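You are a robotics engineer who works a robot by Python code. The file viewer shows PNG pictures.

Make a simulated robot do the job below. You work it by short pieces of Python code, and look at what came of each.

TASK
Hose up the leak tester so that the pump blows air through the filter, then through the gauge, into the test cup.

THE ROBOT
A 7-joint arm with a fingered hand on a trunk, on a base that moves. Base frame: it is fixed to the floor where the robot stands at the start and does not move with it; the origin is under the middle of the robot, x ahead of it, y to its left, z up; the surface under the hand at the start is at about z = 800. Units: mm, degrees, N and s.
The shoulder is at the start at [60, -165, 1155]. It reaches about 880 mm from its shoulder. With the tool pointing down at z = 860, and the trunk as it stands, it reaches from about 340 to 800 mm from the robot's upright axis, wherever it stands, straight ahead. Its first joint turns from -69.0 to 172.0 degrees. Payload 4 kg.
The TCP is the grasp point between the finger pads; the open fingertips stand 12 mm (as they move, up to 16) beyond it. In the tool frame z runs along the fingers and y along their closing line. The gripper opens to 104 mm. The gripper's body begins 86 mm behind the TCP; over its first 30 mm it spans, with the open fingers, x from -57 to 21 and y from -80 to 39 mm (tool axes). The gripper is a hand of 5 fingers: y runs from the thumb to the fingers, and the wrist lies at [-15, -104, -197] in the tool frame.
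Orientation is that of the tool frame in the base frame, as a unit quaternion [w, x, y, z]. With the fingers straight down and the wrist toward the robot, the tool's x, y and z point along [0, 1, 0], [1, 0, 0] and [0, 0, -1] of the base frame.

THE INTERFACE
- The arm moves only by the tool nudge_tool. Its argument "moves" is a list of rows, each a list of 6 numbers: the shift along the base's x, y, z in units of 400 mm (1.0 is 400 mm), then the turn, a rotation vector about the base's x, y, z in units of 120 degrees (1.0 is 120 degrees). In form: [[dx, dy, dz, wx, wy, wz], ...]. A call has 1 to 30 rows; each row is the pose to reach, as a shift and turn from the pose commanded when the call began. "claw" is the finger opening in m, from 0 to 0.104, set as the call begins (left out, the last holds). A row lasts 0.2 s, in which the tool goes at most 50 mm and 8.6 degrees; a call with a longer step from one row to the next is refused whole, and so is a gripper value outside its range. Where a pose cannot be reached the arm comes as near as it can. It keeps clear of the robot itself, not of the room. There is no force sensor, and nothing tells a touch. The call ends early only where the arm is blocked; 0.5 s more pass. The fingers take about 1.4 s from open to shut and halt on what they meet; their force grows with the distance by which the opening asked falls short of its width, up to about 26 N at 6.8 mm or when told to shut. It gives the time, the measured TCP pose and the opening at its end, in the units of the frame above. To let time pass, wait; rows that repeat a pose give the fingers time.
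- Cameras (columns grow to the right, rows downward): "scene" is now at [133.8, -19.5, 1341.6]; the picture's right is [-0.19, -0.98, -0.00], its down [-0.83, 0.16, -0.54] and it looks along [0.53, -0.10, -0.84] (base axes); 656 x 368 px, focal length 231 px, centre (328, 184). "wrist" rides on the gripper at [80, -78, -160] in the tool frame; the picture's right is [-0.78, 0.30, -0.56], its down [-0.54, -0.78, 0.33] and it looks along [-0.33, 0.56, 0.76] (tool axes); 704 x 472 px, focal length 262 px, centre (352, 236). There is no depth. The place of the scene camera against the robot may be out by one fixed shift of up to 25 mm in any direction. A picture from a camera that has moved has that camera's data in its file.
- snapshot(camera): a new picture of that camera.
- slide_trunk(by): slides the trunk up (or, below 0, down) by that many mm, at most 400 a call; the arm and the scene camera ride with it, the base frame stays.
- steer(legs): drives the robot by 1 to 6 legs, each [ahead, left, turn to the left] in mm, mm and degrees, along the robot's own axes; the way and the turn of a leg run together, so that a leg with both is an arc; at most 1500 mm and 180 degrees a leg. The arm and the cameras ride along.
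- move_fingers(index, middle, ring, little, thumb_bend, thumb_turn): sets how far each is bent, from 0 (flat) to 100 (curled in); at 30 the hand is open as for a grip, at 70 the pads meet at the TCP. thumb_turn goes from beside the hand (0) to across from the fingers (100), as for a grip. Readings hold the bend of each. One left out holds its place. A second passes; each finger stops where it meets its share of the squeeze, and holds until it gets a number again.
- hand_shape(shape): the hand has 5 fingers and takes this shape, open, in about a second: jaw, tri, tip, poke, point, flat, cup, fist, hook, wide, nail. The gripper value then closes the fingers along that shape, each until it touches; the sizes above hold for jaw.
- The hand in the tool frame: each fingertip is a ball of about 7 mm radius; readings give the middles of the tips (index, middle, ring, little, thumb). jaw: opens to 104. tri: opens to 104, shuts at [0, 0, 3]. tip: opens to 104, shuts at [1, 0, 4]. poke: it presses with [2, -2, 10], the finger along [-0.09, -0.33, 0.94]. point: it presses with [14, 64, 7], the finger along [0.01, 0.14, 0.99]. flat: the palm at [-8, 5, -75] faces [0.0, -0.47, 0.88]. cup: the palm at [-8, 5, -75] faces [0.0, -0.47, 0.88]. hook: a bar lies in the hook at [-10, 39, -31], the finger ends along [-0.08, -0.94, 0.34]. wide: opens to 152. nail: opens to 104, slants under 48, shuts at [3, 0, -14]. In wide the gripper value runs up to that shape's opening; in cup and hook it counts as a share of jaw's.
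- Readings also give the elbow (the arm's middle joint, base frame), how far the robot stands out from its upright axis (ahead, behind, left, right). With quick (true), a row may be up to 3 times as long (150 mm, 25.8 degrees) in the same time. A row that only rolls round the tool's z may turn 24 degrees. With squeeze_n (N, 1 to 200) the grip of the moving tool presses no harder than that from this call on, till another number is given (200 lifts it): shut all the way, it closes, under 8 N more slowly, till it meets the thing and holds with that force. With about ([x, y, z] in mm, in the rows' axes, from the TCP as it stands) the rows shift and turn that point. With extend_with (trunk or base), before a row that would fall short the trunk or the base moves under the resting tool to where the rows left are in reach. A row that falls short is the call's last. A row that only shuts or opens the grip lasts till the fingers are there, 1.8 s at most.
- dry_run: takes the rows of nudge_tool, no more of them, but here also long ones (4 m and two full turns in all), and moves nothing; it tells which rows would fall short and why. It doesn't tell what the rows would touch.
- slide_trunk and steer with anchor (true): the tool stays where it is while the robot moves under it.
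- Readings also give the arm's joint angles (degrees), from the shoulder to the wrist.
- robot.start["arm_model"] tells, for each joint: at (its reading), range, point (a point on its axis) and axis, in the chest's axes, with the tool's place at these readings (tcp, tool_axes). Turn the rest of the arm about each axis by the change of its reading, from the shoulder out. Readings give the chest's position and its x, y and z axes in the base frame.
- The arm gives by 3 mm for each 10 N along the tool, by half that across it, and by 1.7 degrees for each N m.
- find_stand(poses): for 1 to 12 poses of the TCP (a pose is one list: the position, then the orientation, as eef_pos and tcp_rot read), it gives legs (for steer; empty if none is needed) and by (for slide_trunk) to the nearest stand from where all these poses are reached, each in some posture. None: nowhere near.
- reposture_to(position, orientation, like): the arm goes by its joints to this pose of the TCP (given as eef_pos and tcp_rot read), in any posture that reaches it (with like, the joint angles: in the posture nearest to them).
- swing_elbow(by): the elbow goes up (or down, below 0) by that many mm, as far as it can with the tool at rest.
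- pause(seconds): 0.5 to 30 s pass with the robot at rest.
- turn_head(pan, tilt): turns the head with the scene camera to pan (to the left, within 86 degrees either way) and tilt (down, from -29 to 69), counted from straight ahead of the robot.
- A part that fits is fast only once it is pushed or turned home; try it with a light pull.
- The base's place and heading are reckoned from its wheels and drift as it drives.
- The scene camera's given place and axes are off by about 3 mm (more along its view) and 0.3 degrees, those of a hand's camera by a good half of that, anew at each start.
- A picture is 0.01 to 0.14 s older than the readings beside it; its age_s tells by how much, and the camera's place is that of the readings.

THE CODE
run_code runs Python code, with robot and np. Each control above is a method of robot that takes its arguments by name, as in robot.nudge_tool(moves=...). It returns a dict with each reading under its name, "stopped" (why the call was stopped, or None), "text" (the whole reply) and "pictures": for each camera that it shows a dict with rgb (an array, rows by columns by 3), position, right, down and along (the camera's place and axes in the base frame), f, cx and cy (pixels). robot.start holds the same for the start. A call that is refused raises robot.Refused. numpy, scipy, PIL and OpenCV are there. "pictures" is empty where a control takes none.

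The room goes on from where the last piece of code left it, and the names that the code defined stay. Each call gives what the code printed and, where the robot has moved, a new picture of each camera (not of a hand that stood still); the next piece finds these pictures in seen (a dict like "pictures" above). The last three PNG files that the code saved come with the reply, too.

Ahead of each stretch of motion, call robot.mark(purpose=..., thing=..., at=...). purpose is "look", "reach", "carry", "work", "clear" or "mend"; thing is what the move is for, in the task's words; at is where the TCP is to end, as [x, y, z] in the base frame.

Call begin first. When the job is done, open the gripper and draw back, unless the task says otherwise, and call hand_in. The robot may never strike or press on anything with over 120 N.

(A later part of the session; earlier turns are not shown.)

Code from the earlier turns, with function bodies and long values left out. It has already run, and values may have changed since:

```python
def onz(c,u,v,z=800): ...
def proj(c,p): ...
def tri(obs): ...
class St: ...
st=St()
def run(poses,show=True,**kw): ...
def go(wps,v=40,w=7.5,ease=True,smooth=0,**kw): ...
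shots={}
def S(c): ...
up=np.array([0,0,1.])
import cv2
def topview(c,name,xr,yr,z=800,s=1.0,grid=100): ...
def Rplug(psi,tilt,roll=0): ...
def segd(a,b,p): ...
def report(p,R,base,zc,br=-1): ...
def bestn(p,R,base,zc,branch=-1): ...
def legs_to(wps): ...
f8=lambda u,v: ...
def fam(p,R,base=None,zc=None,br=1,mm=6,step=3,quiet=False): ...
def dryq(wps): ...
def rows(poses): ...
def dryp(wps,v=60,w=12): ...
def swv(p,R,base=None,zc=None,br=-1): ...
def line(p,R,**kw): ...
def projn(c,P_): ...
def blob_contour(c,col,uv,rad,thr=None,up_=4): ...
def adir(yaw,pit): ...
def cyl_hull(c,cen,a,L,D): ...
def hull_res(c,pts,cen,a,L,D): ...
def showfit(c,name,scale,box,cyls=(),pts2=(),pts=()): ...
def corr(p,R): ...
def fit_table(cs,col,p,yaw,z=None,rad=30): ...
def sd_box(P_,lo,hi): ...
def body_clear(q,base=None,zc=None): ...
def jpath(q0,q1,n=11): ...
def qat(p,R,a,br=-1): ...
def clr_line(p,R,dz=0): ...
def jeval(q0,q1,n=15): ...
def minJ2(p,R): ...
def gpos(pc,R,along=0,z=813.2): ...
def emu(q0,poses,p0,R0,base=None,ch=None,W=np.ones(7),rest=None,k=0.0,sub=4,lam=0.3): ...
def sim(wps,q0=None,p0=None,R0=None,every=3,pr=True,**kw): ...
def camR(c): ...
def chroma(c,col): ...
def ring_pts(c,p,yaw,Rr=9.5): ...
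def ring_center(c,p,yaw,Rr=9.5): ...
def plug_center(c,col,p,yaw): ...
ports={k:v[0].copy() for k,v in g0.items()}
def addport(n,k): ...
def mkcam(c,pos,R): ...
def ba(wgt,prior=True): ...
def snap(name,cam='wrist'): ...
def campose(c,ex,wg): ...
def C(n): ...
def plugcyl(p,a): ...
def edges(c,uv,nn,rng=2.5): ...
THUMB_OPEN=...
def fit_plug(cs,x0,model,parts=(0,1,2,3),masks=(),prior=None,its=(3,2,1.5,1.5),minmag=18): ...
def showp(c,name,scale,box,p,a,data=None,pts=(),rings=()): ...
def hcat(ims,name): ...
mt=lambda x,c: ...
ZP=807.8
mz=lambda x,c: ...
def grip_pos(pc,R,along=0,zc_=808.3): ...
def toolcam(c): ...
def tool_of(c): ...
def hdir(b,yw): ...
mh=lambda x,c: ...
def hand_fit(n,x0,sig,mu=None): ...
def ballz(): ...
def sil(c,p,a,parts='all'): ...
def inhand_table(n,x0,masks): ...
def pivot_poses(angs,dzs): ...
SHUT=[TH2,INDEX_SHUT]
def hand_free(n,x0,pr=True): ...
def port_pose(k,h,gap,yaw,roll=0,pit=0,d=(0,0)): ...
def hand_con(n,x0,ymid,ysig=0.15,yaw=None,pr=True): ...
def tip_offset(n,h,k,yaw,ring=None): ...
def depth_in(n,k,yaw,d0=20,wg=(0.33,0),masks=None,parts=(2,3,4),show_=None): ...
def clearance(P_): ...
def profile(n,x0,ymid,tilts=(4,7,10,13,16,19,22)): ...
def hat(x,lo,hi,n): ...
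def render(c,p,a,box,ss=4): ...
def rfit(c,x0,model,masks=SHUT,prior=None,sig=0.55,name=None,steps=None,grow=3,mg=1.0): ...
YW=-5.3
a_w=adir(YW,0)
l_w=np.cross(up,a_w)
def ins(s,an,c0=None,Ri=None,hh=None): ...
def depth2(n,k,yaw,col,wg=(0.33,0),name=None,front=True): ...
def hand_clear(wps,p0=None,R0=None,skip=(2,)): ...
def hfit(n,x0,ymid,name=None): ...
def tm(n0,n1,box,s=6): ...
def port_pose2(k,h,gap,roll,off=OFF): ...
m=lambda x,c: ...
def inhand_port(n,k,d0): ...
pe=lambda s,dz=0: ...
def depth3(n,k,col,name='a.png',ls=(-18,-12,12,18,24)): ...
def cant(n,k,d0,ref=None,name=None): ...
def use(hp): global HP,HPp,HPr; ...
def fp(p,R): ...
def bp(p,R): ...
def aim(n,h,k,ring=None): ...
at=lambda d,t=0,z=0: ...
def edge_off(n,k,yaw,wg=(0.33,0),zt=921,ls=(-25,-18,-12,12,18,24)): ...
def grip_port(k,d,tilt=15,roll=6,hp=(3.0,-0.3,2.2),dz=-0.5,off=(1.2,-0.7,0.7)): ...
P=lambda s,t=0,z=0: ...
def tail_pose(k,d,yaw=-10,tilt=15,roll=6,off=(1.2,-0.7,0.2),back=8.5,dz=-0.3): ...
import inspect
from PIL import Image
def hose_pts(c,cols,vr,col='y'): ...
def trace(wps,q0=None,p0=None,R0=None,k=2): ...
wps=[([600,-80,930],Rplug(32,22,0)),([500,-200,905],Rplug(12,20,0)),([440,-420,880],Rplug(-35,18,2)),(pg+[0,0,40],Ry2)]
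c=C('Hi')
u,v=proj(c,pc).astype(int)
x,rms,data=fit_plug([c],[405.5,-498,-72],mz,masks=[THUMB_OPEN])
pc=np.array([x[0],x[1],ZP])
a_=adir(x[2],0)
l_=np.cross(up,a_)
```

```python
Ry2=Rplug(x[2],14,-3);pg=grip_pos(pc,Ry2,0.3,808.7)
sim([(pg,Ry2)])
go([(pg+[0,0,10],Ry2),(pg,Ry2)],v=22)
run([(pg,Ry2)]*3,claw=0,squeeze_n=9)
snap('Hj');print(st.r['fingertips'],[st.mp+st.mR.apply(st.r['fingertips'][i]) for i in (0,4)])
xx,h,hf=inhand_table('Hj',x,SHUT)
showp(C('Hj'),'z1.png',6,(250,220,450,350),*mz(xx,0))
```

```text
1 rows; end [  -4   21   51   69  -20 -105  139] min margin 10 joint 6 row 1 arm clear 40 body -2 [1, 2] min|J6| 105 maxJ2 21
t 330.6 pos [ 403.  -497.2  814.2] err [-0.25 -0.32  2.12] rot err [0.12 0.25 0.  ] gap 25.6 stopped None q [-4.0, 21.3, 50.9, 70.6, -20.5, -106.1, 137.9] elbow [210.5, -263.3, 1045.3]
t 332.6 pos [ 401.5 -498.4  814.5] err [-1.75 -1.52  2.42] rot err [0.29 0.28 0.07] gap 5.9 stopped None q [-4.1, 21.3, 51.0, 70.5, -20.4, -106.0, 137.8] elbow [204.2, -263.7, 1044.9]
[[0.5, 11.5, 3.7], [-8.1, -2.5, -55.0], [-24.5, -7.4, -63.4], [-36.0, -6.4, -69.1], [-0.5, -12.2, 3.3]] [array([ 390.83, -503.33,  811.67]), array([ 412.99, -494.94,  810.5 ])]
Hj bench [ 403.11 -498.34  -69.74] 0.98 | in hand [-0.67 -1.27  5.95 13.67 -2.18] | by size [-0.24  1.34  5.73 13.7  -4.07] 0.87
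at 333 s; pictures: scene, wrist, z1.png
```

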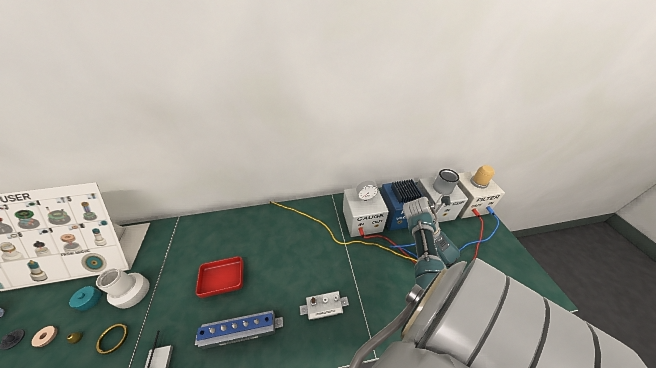

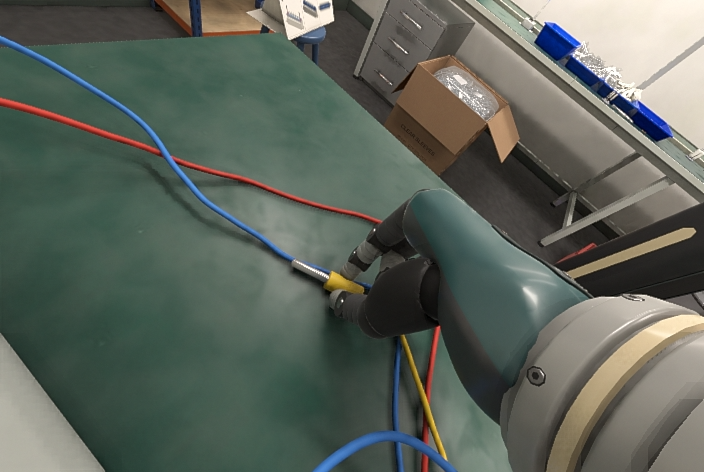

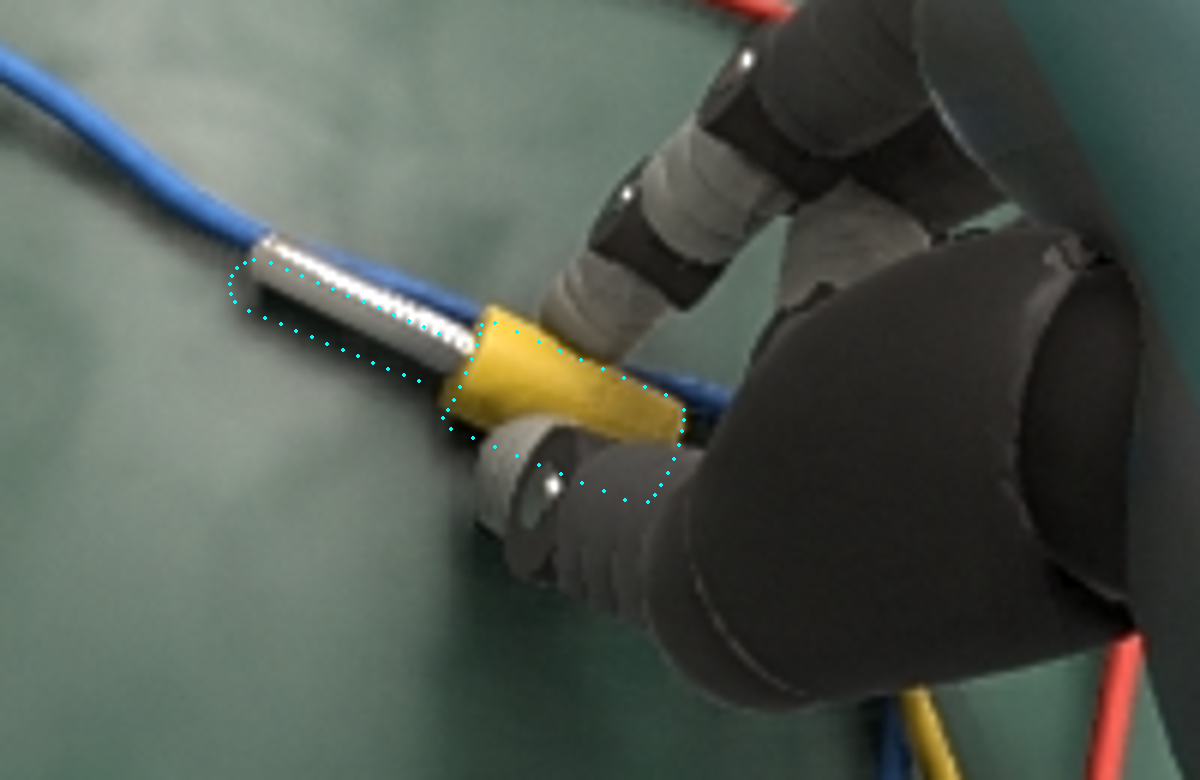

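```python
robot.mark(purpose='carry',thing='yellow hose plug to gauge OUT',at=[500,-318,853])
run([(pg+[0.5,0.5,d],Ry2) for d in (3,8,15,24,32)])
snap('Hk');print(st.r['fingertips'])
h=hfit('Hk',[0,-1,4.5,13,1],-0.8,name='z2.png')
showp(C('Hk'),'z1.png',6,(250,220,450,350),None,None)
```

```text
t 333.9 pos [ 401.9 -495.8  845.9] err [-1.85  0.58  1.82] rot err [0.05 0.15 0.02] gap 6.0 stopped None q [-5.2, 21.2, 51.8, 77.0, -20.7, -111.2, 135.1] elbow [196.4, -265.4, 1045.6]
[[0.5, 11.5, 3.7], [-7.6, -1.7, -58.9], [-25.4, -4.3, -66.5], [-37.4, -5.8, -70.1], [-0.5, -12.2, 3.3]]
Hk [-0.64 -0.8   5.55 11.99  0.46] 11.4 tip [42.39 -0.44 14.68]
at 334 s; pictures: scene, wrist, z2.png, z1.png
```

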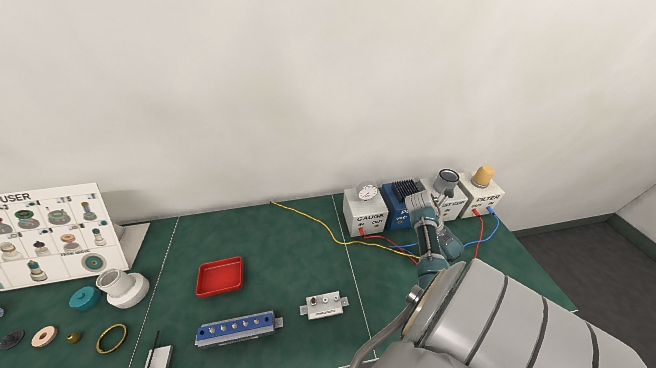

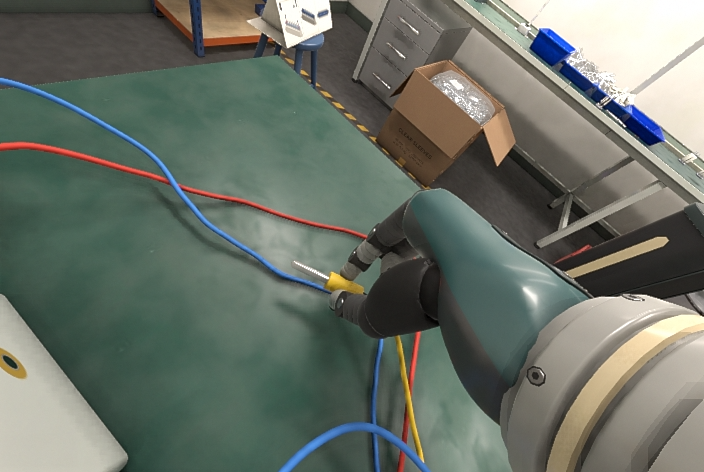

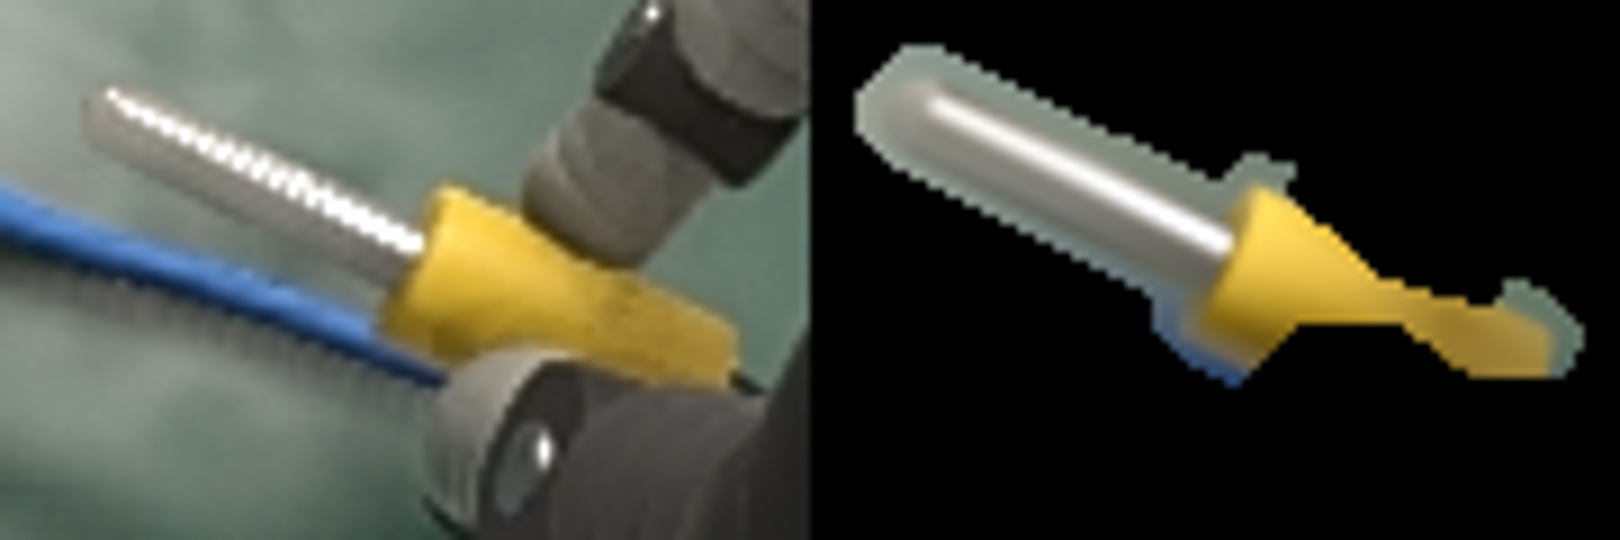

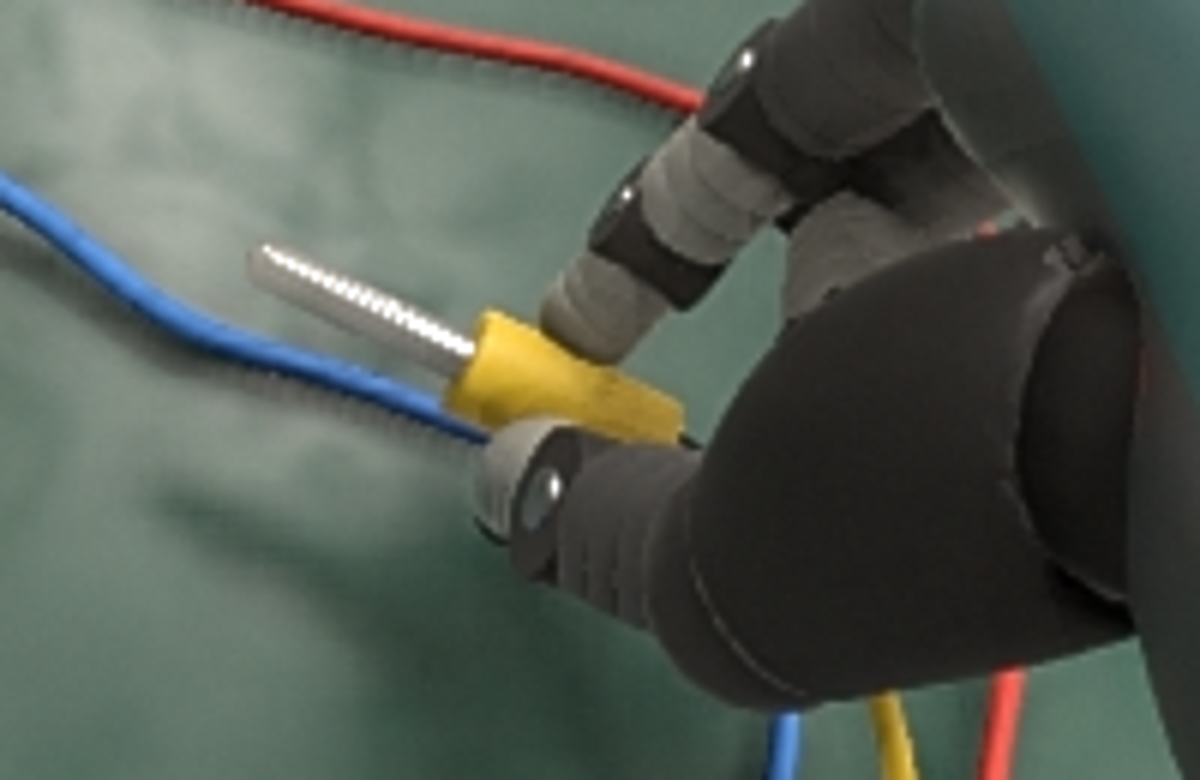

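```python
h[3]+=1.0
pp,Rp=port_pose2('gO',h,24,8);print(pp)
w3=[([425,-440,872],Rplug(-50,14,2)),([458,-355,878],Rplug(-15,13,6)),(pp-a_w*18+[0,0,14],Rp)]
q,p,R=sim(w3);hand_clear(w3)
go(w3,v=30,w=6,smooth=1.5)
snap('Hl');snap('Hls','scene')
Image.fromarray(C('Hl')['rgb']).crop((150,130,550,430)).resize((1200,900),Image.BICUBIC).save('z1.png')
```

```text
[ 495.73 -318.57  854.55]
11 rows; end [-21  14  30 110  -9 -93 105] min margin 5 joint 6 row 1 arm clear 69 body 35 [1, 2] min|J6| 93 maxJ2 20
hand clear: 
t 337.0 pos [ 476.4 -316.5  869.3] err [-1.4   0.4   0.75] rot err [-0.07 -0.21  0.06] gap 5.5 stopped None q [-21.1, 15.0, 29.2, 111.2, -8.3, -93.3, 105.5] elbow [106.0, -273.7, 1046.2]
at 337 s; pictures: scene, wrist, z1.png
```

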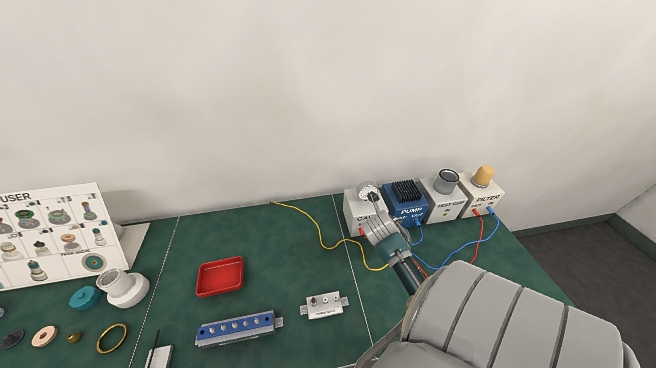

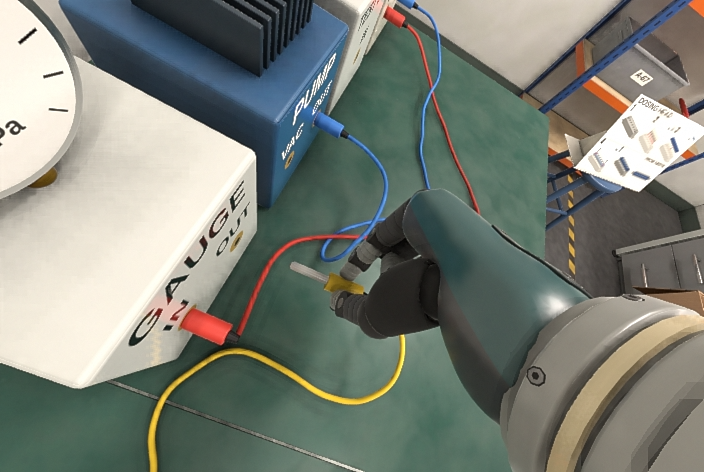

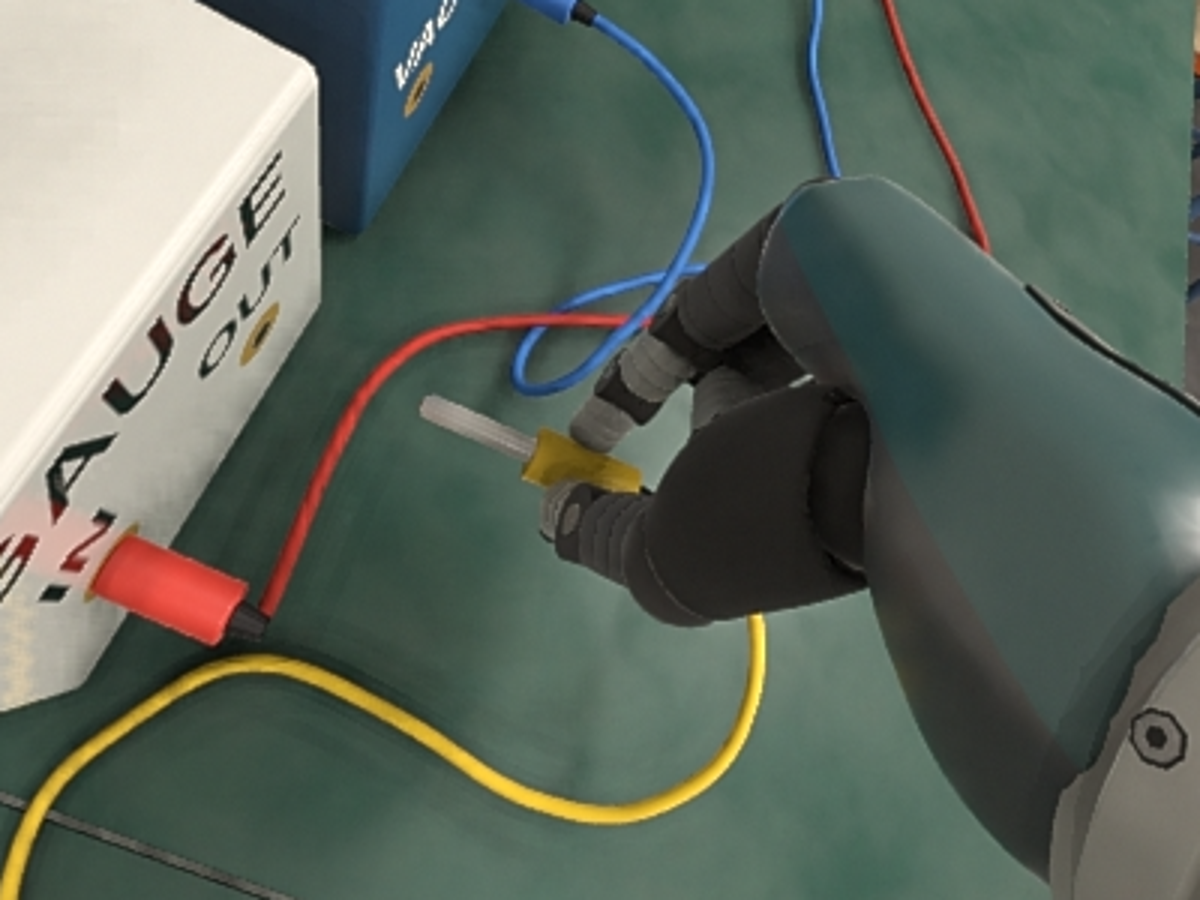

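```python
def lift3(c,uv,c2,col,zs=np.arange(800,875,1.)):
    ch=cv2.GaussianBlur(chroma(c2,col).astype('f4'),(0,0),0.6);out=[]
    for u,v in uv:
        P_=np.array([onz(c,u,v,z) for z in zs]);q=np.array([proj(c2,p) for p in P_])
        s=cv2.remap(ch,(q[None,:,0]-.5).astype('f4'),(q[None,:,1]-.5).astype('f4'),cv2.INTER_LINEAR)[0]
        j=s.argmax();out.append(np.r_[P_[j],s[j]])
    return np.array(out)
c=C('Hl');T=lambda L:[(150+u/3,130+v/3) for u,v in L]
print(np.round(lift3(c,T([(272,600),(300,525),(335,440),(385,370),(450,332),(530,321),(600,322)]),S(shots['cur_s']),'r'),1))
print(np.round(lift3(c,T([(700,130),(690,250),(620,340),(540,392),(518,365),(560,310)]),S(shots['cur_s']),'b'),1))
h2=hfit('Hl',h,-0.8);h2[3]+=1
ring=ring_center(c,ports['gO'],YW);print(ring,proj(c,ports['gO']))
mouth,Ri,tl=aim('Hl',h2,'gO',ring[0])
```

```text
[[ 535.6 -266.3  848.    50.3]
 [ 537.2 -284.4  839.    60.8]
 [ 538.4 -308.8  829.    65. ]
 [ 533.6 -333.1  826.    54.5]
 [ 520.2 -355.7  814.    54.1]
 [ 497.6 -367.9  818.    19. ]
 [ 472.  -384.   803.    41.5]]
[[ 468.5 -441.9  851.    50.4]
 [ 461.4 -396.   852.    54.4]
 [ 472.9 -362.   844.    49.3]
 [ 487.9 -344.3  824.    30.8]
 [ 495.5 -355.4  809.    38.4]
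 [ 488.9 -377.   815.    47.6]]
Hl [-1.21 -0.8   5.92 14.26 -0.18] 7.6 tip [41.43 -0.94 16.76]
(array([236.73, 241.17]), np.float64(-0.18133249243262548), np.float64(0.22028283250917538)) [236.02 240.63]
tip offset [43.74  2.08 12.81] angles [ 0.95 -1.94]
at 337 s; pictures: none, as the robot has not moved
```

```python
at=lambda d,t=0,z=0:(mouth+a_w*d+l_w*t+up*z-Ri.apply(tl),Ri)
robot.mark(purpose='work',thing='yellow hose plug into gauge OUT',at=list(np.round(at(12)[0])))
go([at(-22,0,2),at(-6)],v=16,smooth=0.5)
snap('Hm');c=C('Hm')
h3=hfit('Hm',h2,-0.8,name='z2.png');h3[3]+=1
try:
    ring=ring_center(c,ports['gO'],YW);print(ring,proj(c,ports['gO']))
    print(tip_offset('Hm',h3,'gO',YW,ring[0]))
except Exception as e: print(e)
print(tip_offset('Hm',h3,'gO',YW))
showp(c,'z1.png',10,(265,235,385,315),None,None,rings=[(ports['gO'],YW)])
```

```text
t 338.3 pos [ 513.9 -320.4  856.9] err [-1.09  1.31  2.66] rot err [-0.19  0.19 -0.05] gap 5.5 stopped None q [-16.0, 17.1, 27.8, 103.3, -9.4, -89.9, 107.2] elbow [135.2, -272.2, 1041.5]
Hm [-1.19 -0.8   5.94 12.8  -0.83] 8.5 tip [41.71 -1.44 15.68]
(array([266.06, 255.2 ]), np.float64(7.154457566226968), np.float64(3.1976078926258737)) [281.63 260.64]
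(array([18.31, -0.86,  0.02]), array([0.41, 1.19]))
(array([6.81, 0.43, 1.17]), array([0.41, 1.19]))
at 338 s; pictures: scene, wrist, z2.png, z1.png
```

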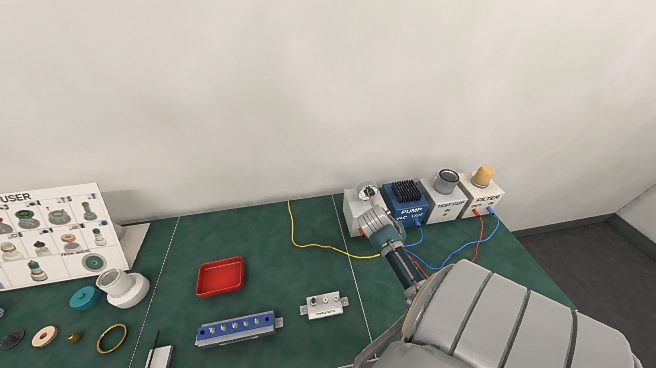

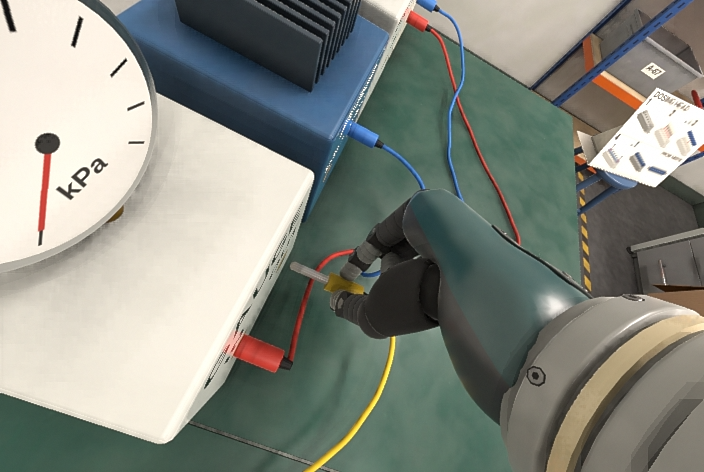

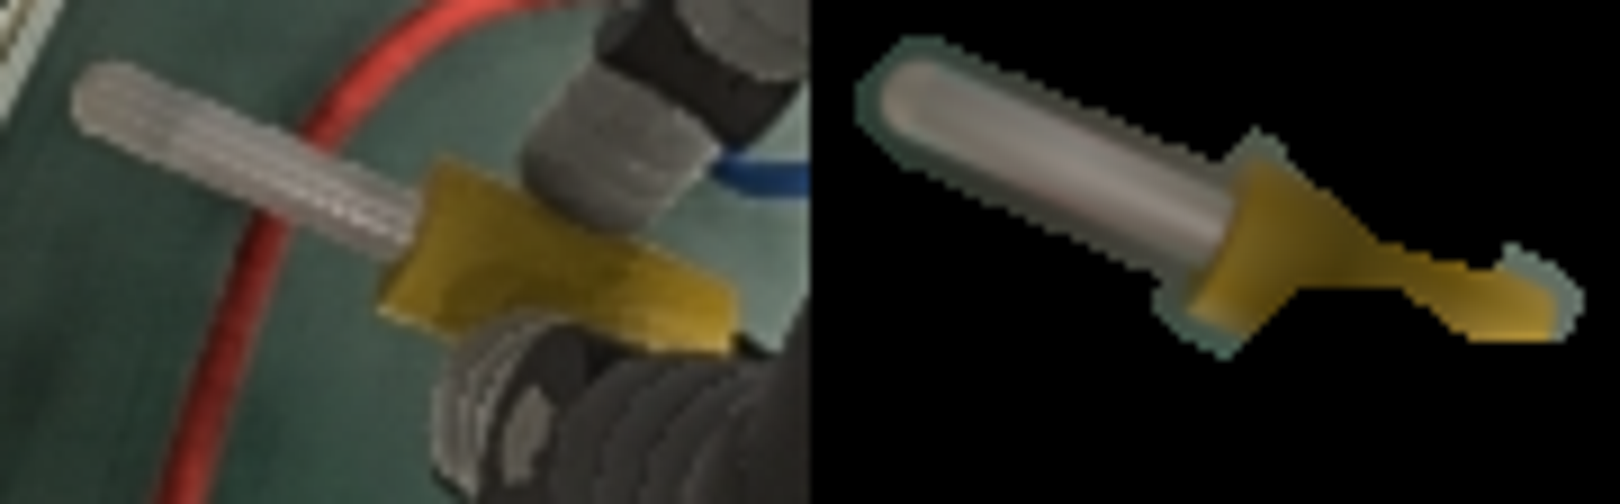

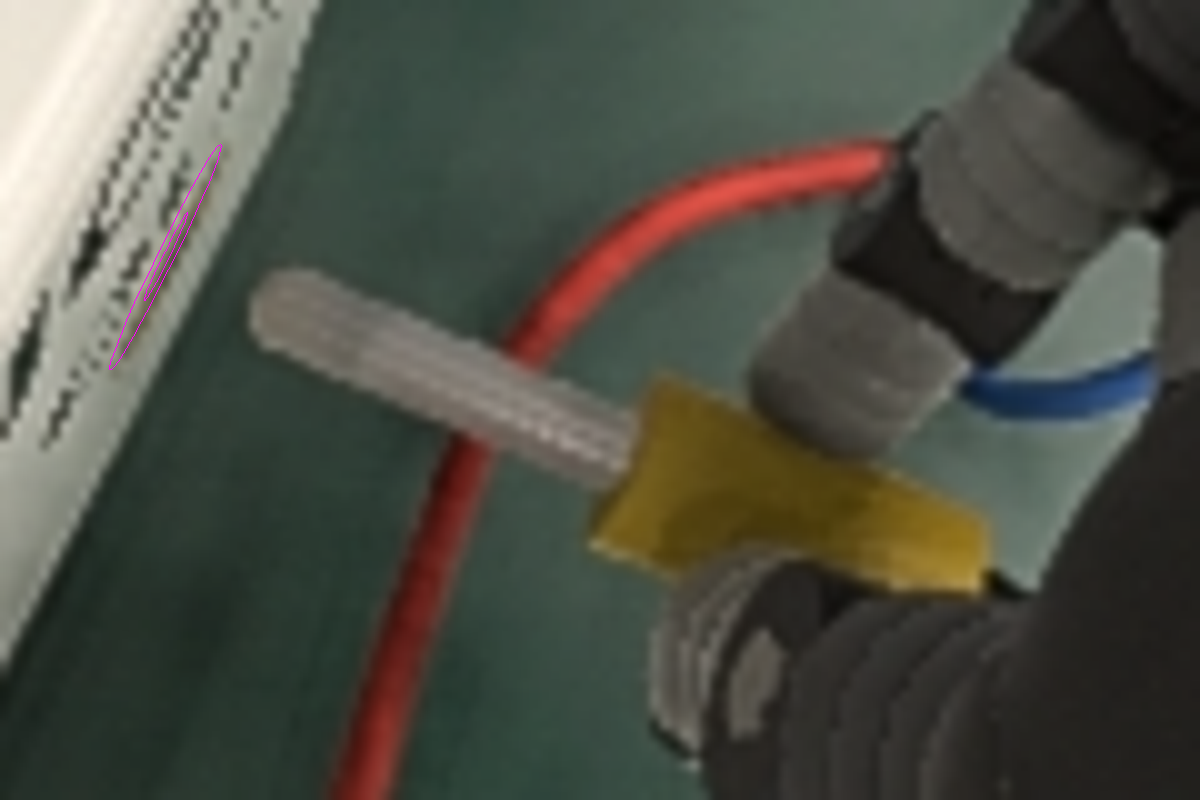

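```python
snap('Hms','scene');snap('Hn')
a=topview(S(shots['Hls']),None,(380,880),(-400,100),z=803,s=1.4,grid=50)
b=topview(S(shots['Hms']),None,(380,880),(-400,100),z=803,s=1.4,grid=50)
hcat([a,b],'z1.png')
print(st.r['t'])
```

```text
338.3
at 341 s; pictures: z1.png
```

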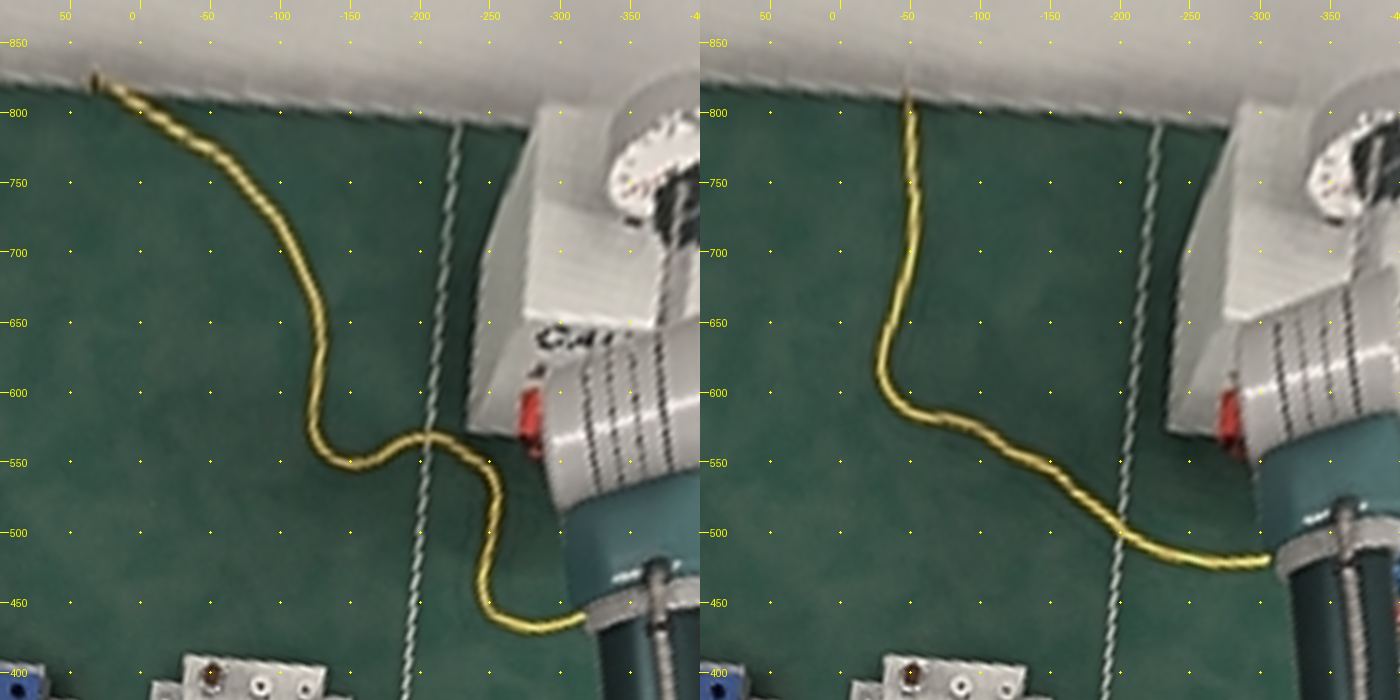

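```python
c=C('Hn');h4=hfit('Hn',h3,-0.8);h4[3]+=1
hh=(h3+h4+h2)/3;hh[3:]=((h3+h4)/2)[3:]
mouth,Ri,tl=aim('Hn',hh,'gO',proj(c,ports['gO'])+[0.6,0.45])
Ri=st.R
mouth=st.p+st.R.apply(tl)+(mouth-(st.p+st.R.apply(tl)))
run([at(d) for d in (-4,-1.5,1,3.5,6,8.5,11)])
snap('Ho');c=C('Ho')
h5=hfit('Ho',hh,-0.8)
showp(c,'z1.png',10,(265,235,385,315),None,None,rings=[(ports['gO'],YW)])
print(depth2('Ho','gO',YW,'y',wg=(0.3,0.2)))
```

```text
Hn [-0.61 -0.8   5.32 13.21  1.22] 8.5 tip [42.21  0.14 15.37]
tip offset [ 6.16 -0.69  1.27] angles [-0.59  0.85]
t 345.3 pos [ 529.8 -321.1  855.5] err [-2.35  1.51  2.53] rot err [-0.19  0.19 -0.05] gap 6.3 stopped None q [-13.2, 18.3, 27.5, 100.1, -9.4, -89.6, 106.8] elbow [151.5, -264.1, 1040.7]
Ho [ 0.37 -0.8   3.42  3.52 -7.82] 21.5 tip [43.88 -6.79  6.09]
Ho gO depth by front (9.6, 26.96) by tail (10.5, 45.65)
{3: (9.6, 26.96), 4: (10.5, 45.65)}
at 345 s; pictures: scene, wrist, z1.png
```

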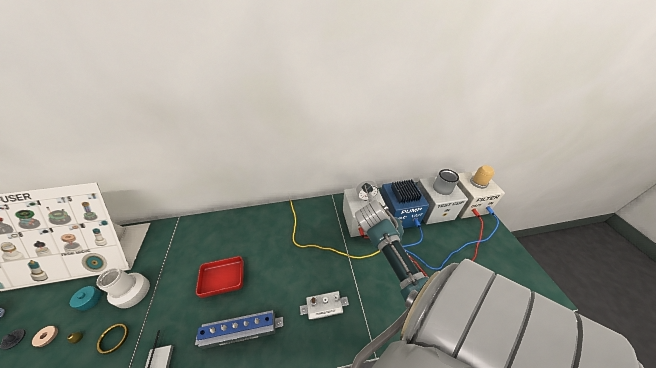

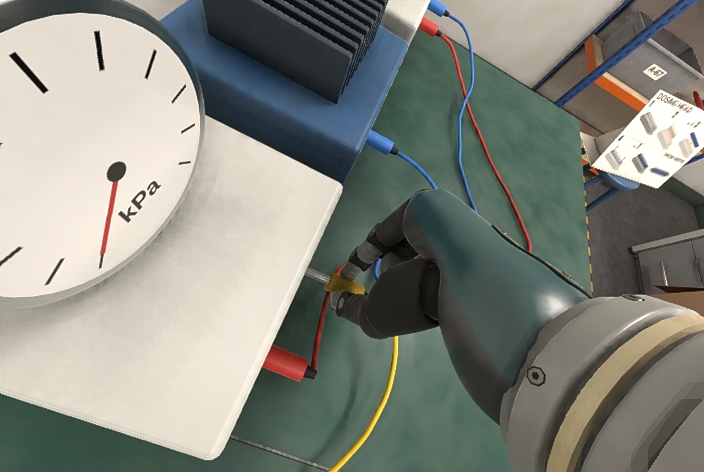

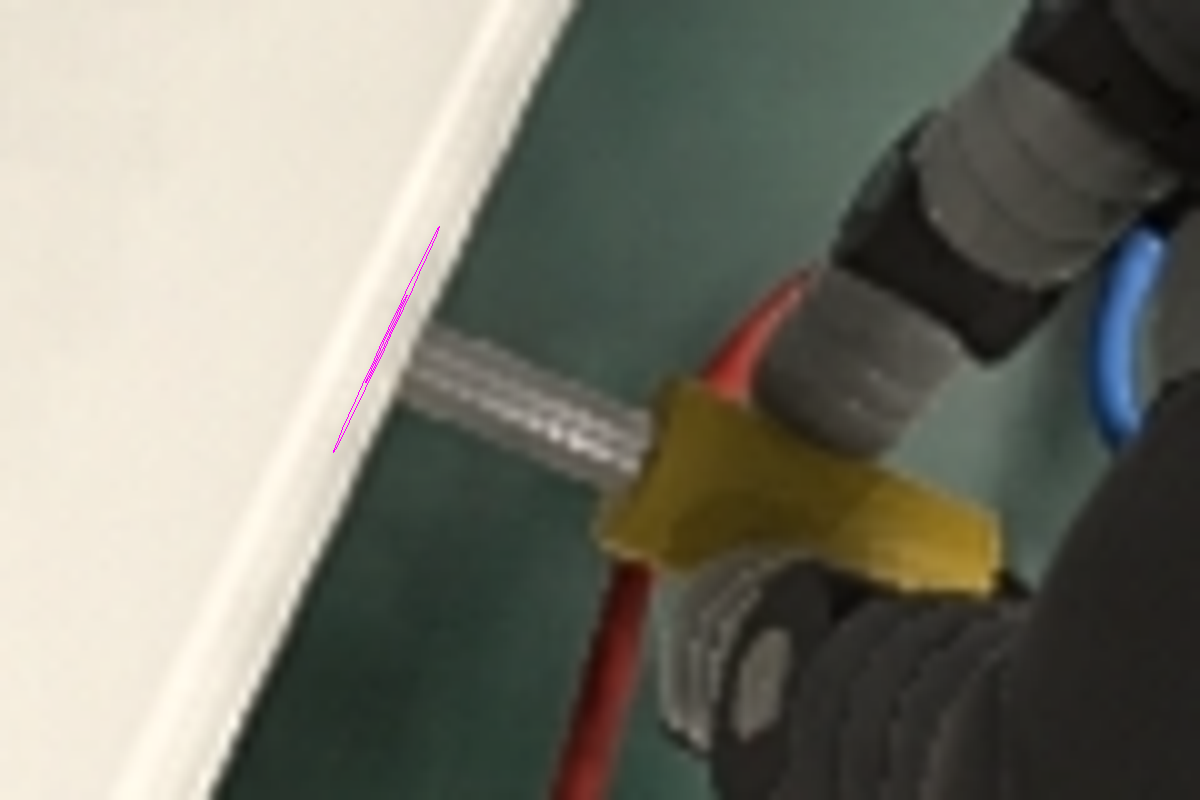

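```python
run([at(d,0.15*(d-11),0) for d in (13,15,17,19)],squeeze_n=12)
snap('Hp');c=C('Hp');print(st.r['fingertips'])
showp(c,'z1.png',10,(265,235,385,315),None,None,rings=[(ports['gO'],YW)])
o=depth2('Hp','gO',YW,'y')
```

```text
t 346.4 pos [ 533.4 -322.8  854.9] err [-6.82 -0.65  1.93] rot err [-0.27  0.54 -0.16] gap 5.2 stopped None q [-12.3, 18.7, 27.4, 99.0, -9.4, -89.8, 106.5] elbow [158.5, -265.1, 1041.0]
[[0.5, 11.5, 3.7], [-7.6, -1.7, -58.9], [-25.4, -4.3, -66.5], [-37.4, -5.8, -70.1], [-2.3, -11.0, 2.5]]
Hp gO depth by front (9.2, 23.34) by tail (9.7, 51.74)
at 346 s; pictures: scene, wrist, z1.png
```

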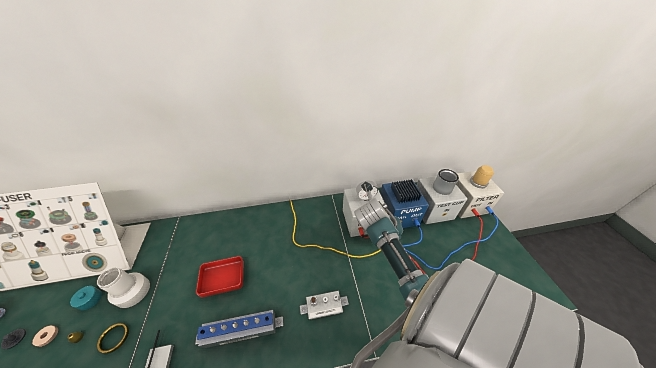

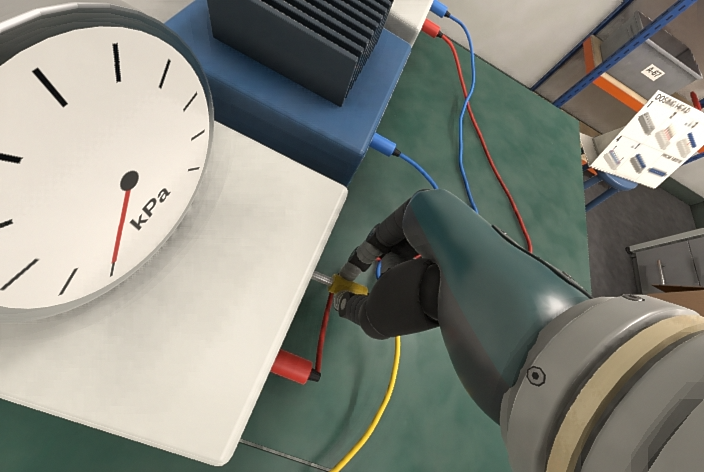

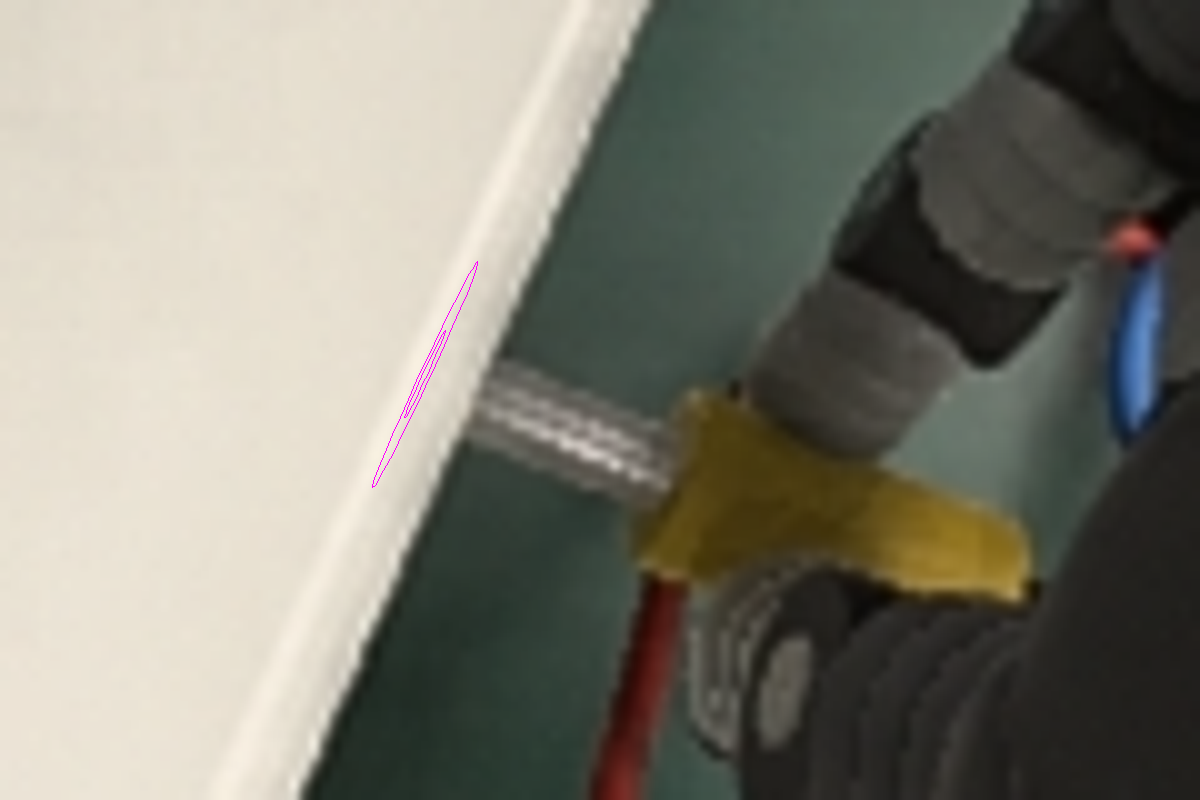

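```python
cant('Ho','gO',10,name='z1.png');cant('Hp','gO',9.6,name='z2.png')
print(depth3('Hp','gO','y'),depth3('Ho','gO','y'))
for n in('Hn','Ho','Hp'):
    tp_,tR_=tool_of(C(n));d=tp_+tR_.apply(hh[:3])-ports['gO'];print(n,np.round([d@a_w+44,d@l_w,d[2]],2))
```

```text
Ho gO: side at mouth 0.50 at body 0.78 yaw -0.5 rms 0.42
Hp gO: side at mouth -1.59 at body -0.71 yaw -1.5 rms 0.97
Hp gO depth by front (9.2, 23.34) by tail (9.7, 51.74)
  edge (array([-1. , -1. , -1. , -0.8, -1.1]), -1.0, np.float64(7.0)) -> depth 10.2
Ho gO depth by front (9.0, 26.8) by tail (10.0, 46.5)
  edge (array([-0.5, -0.5, -0.5, -0.4, -0.5]), -0.45, np.float64(3.3)) -> depth 9.8
10.25 9.75
Hn [-6.68 -0.13  0.55]
Ho [10.35  0.75 -1.03]
Hp [14.02 -0.37 -0.66]
at 346 s; pictures: z1.png, z2.png, a.png
```

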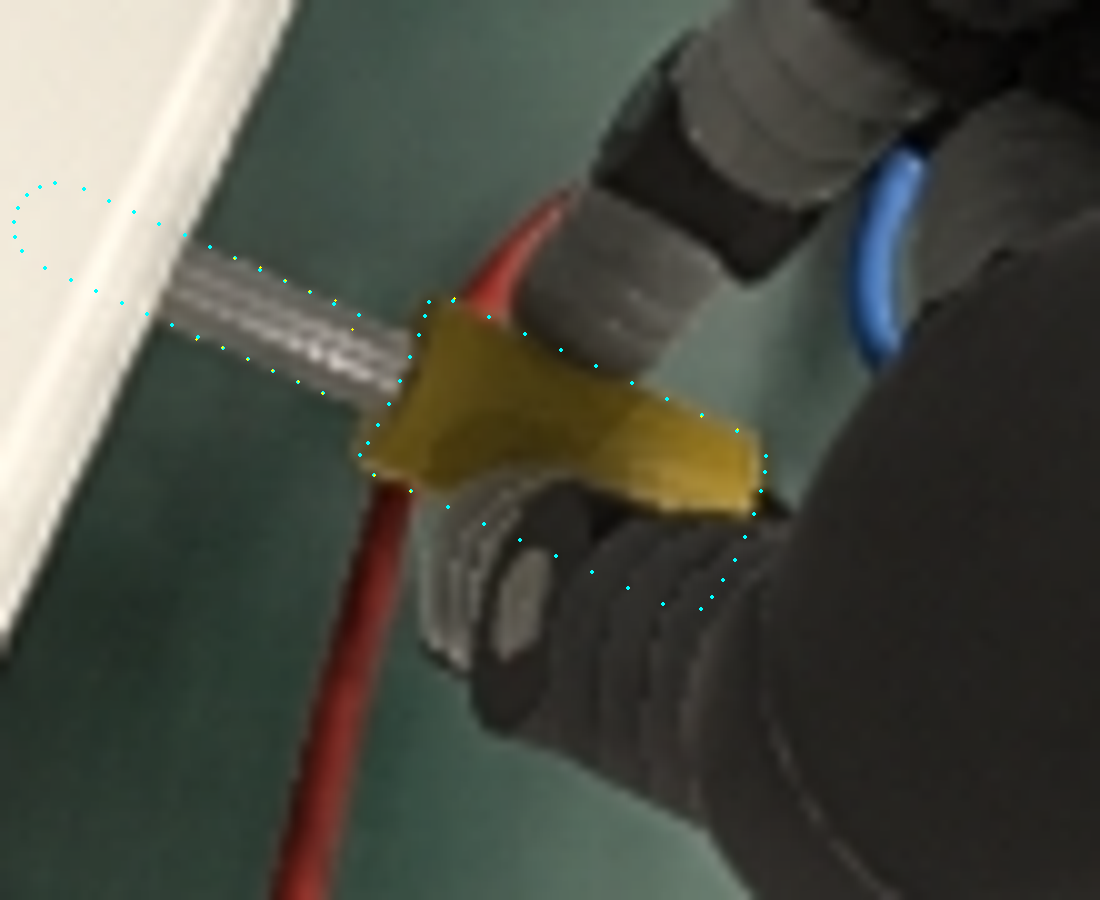

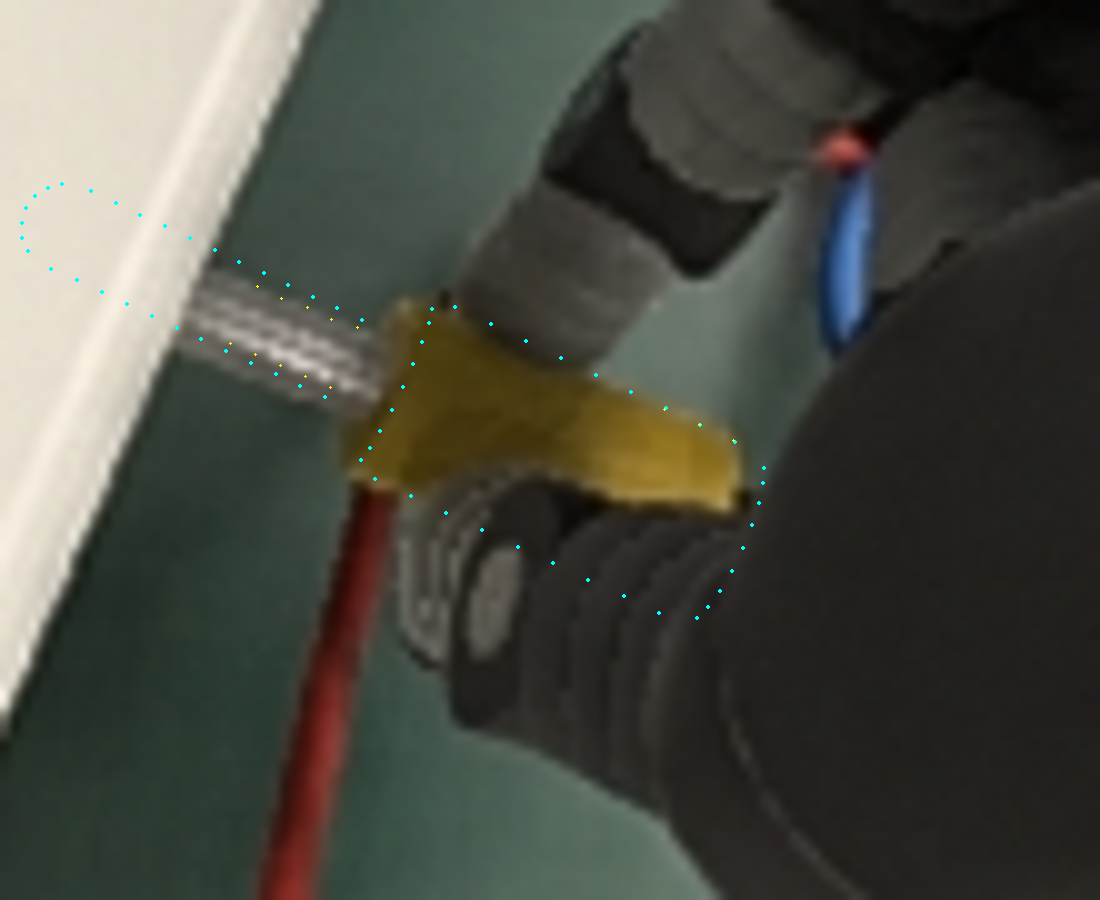

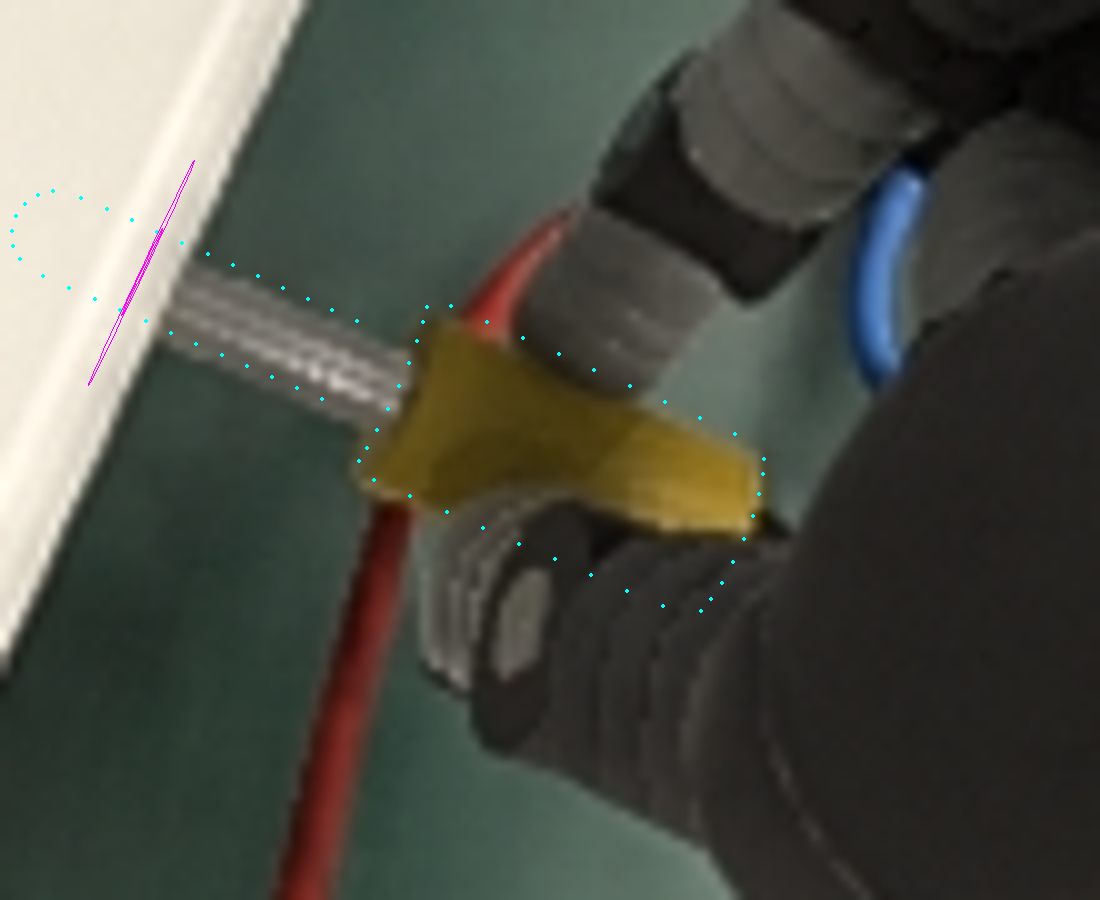

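```python
run([at(14.5,0.3,0)])
pg,Rg=tail_pose('gO',11,yaw=-7,tilt=16,roll=7,off=(-0.8,1.0,2.3))
print(pg,st.p);sim([(pg,Rg)])
run([(st.p,st.R)]*2,claw=0.021)
go([(pg,Rg)],v=12)
snap('Hq');c=C('Hq')
print(depth3('Hq','gO','y',name='z1.png'))
ft=[st.mp+st.mR.apply(st.r['fingertips'][i])-ports['gO'] for i in (0,4)];print([np.round([f@a_w,f@l_w,f[2]],1) for f in ft])
```

```text
t 346.9 pos [ 532.  -323.1  855.3] err [-3.66 -0.47  2.33] rot err [-0.17  0.31 -0.16] gap 6.2 stopped None q [-12.8, 18.5, 27.6, 99.5, -9.4, -89.6, 106.5] elbow [156.7, -265.5, 1042.0]
[ 509.16 -320.57  850.19] [ 535.66 -322.63  852.97]
1 rows; end [-14  15  28 101 -14 -92 112] min margin 23 joint 6 row 1 arm clear 114 body 37 [0, 2] min|J6| 92 maxJ2 15
t 348.6 pos [ 534.4 -322.2  853.5] err [-1.26  0.43  0.53] rot err [-0.07  0.29 -0.03] gap 19.6 stopped None q [-12.7, 18.5, 27.5, 99.5, -9.5, -89.4, 106.7] elbow [156.7, -265.5, 1042.0]
t 350.0 pos [ 507.1 -320.2  852.9] err [-2.06  0.37  2.71] rot err [0.09 0.06 0.06] gap 19.6 stopped None q [-14.5, 15.2, 27.6, 102.7, -13.3, -92.4, 112.8] elbow [137.2, -255.4, 1037.1]
Hq gO depth by front (8.9, 78.99) by tail (9.4, 43.19)
  edge (array([-2.5, -3.5, -0.3, -1.8, -0.4]), -1.8, np.float64(-16.3)) -> depth 10.8
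10.750000000000002
[array([-59.6, -19.2,  -2.6]), array([-55.2,  17.6,   3.5])]
at 350 s; pictures: scene, wrist, z1.png
```

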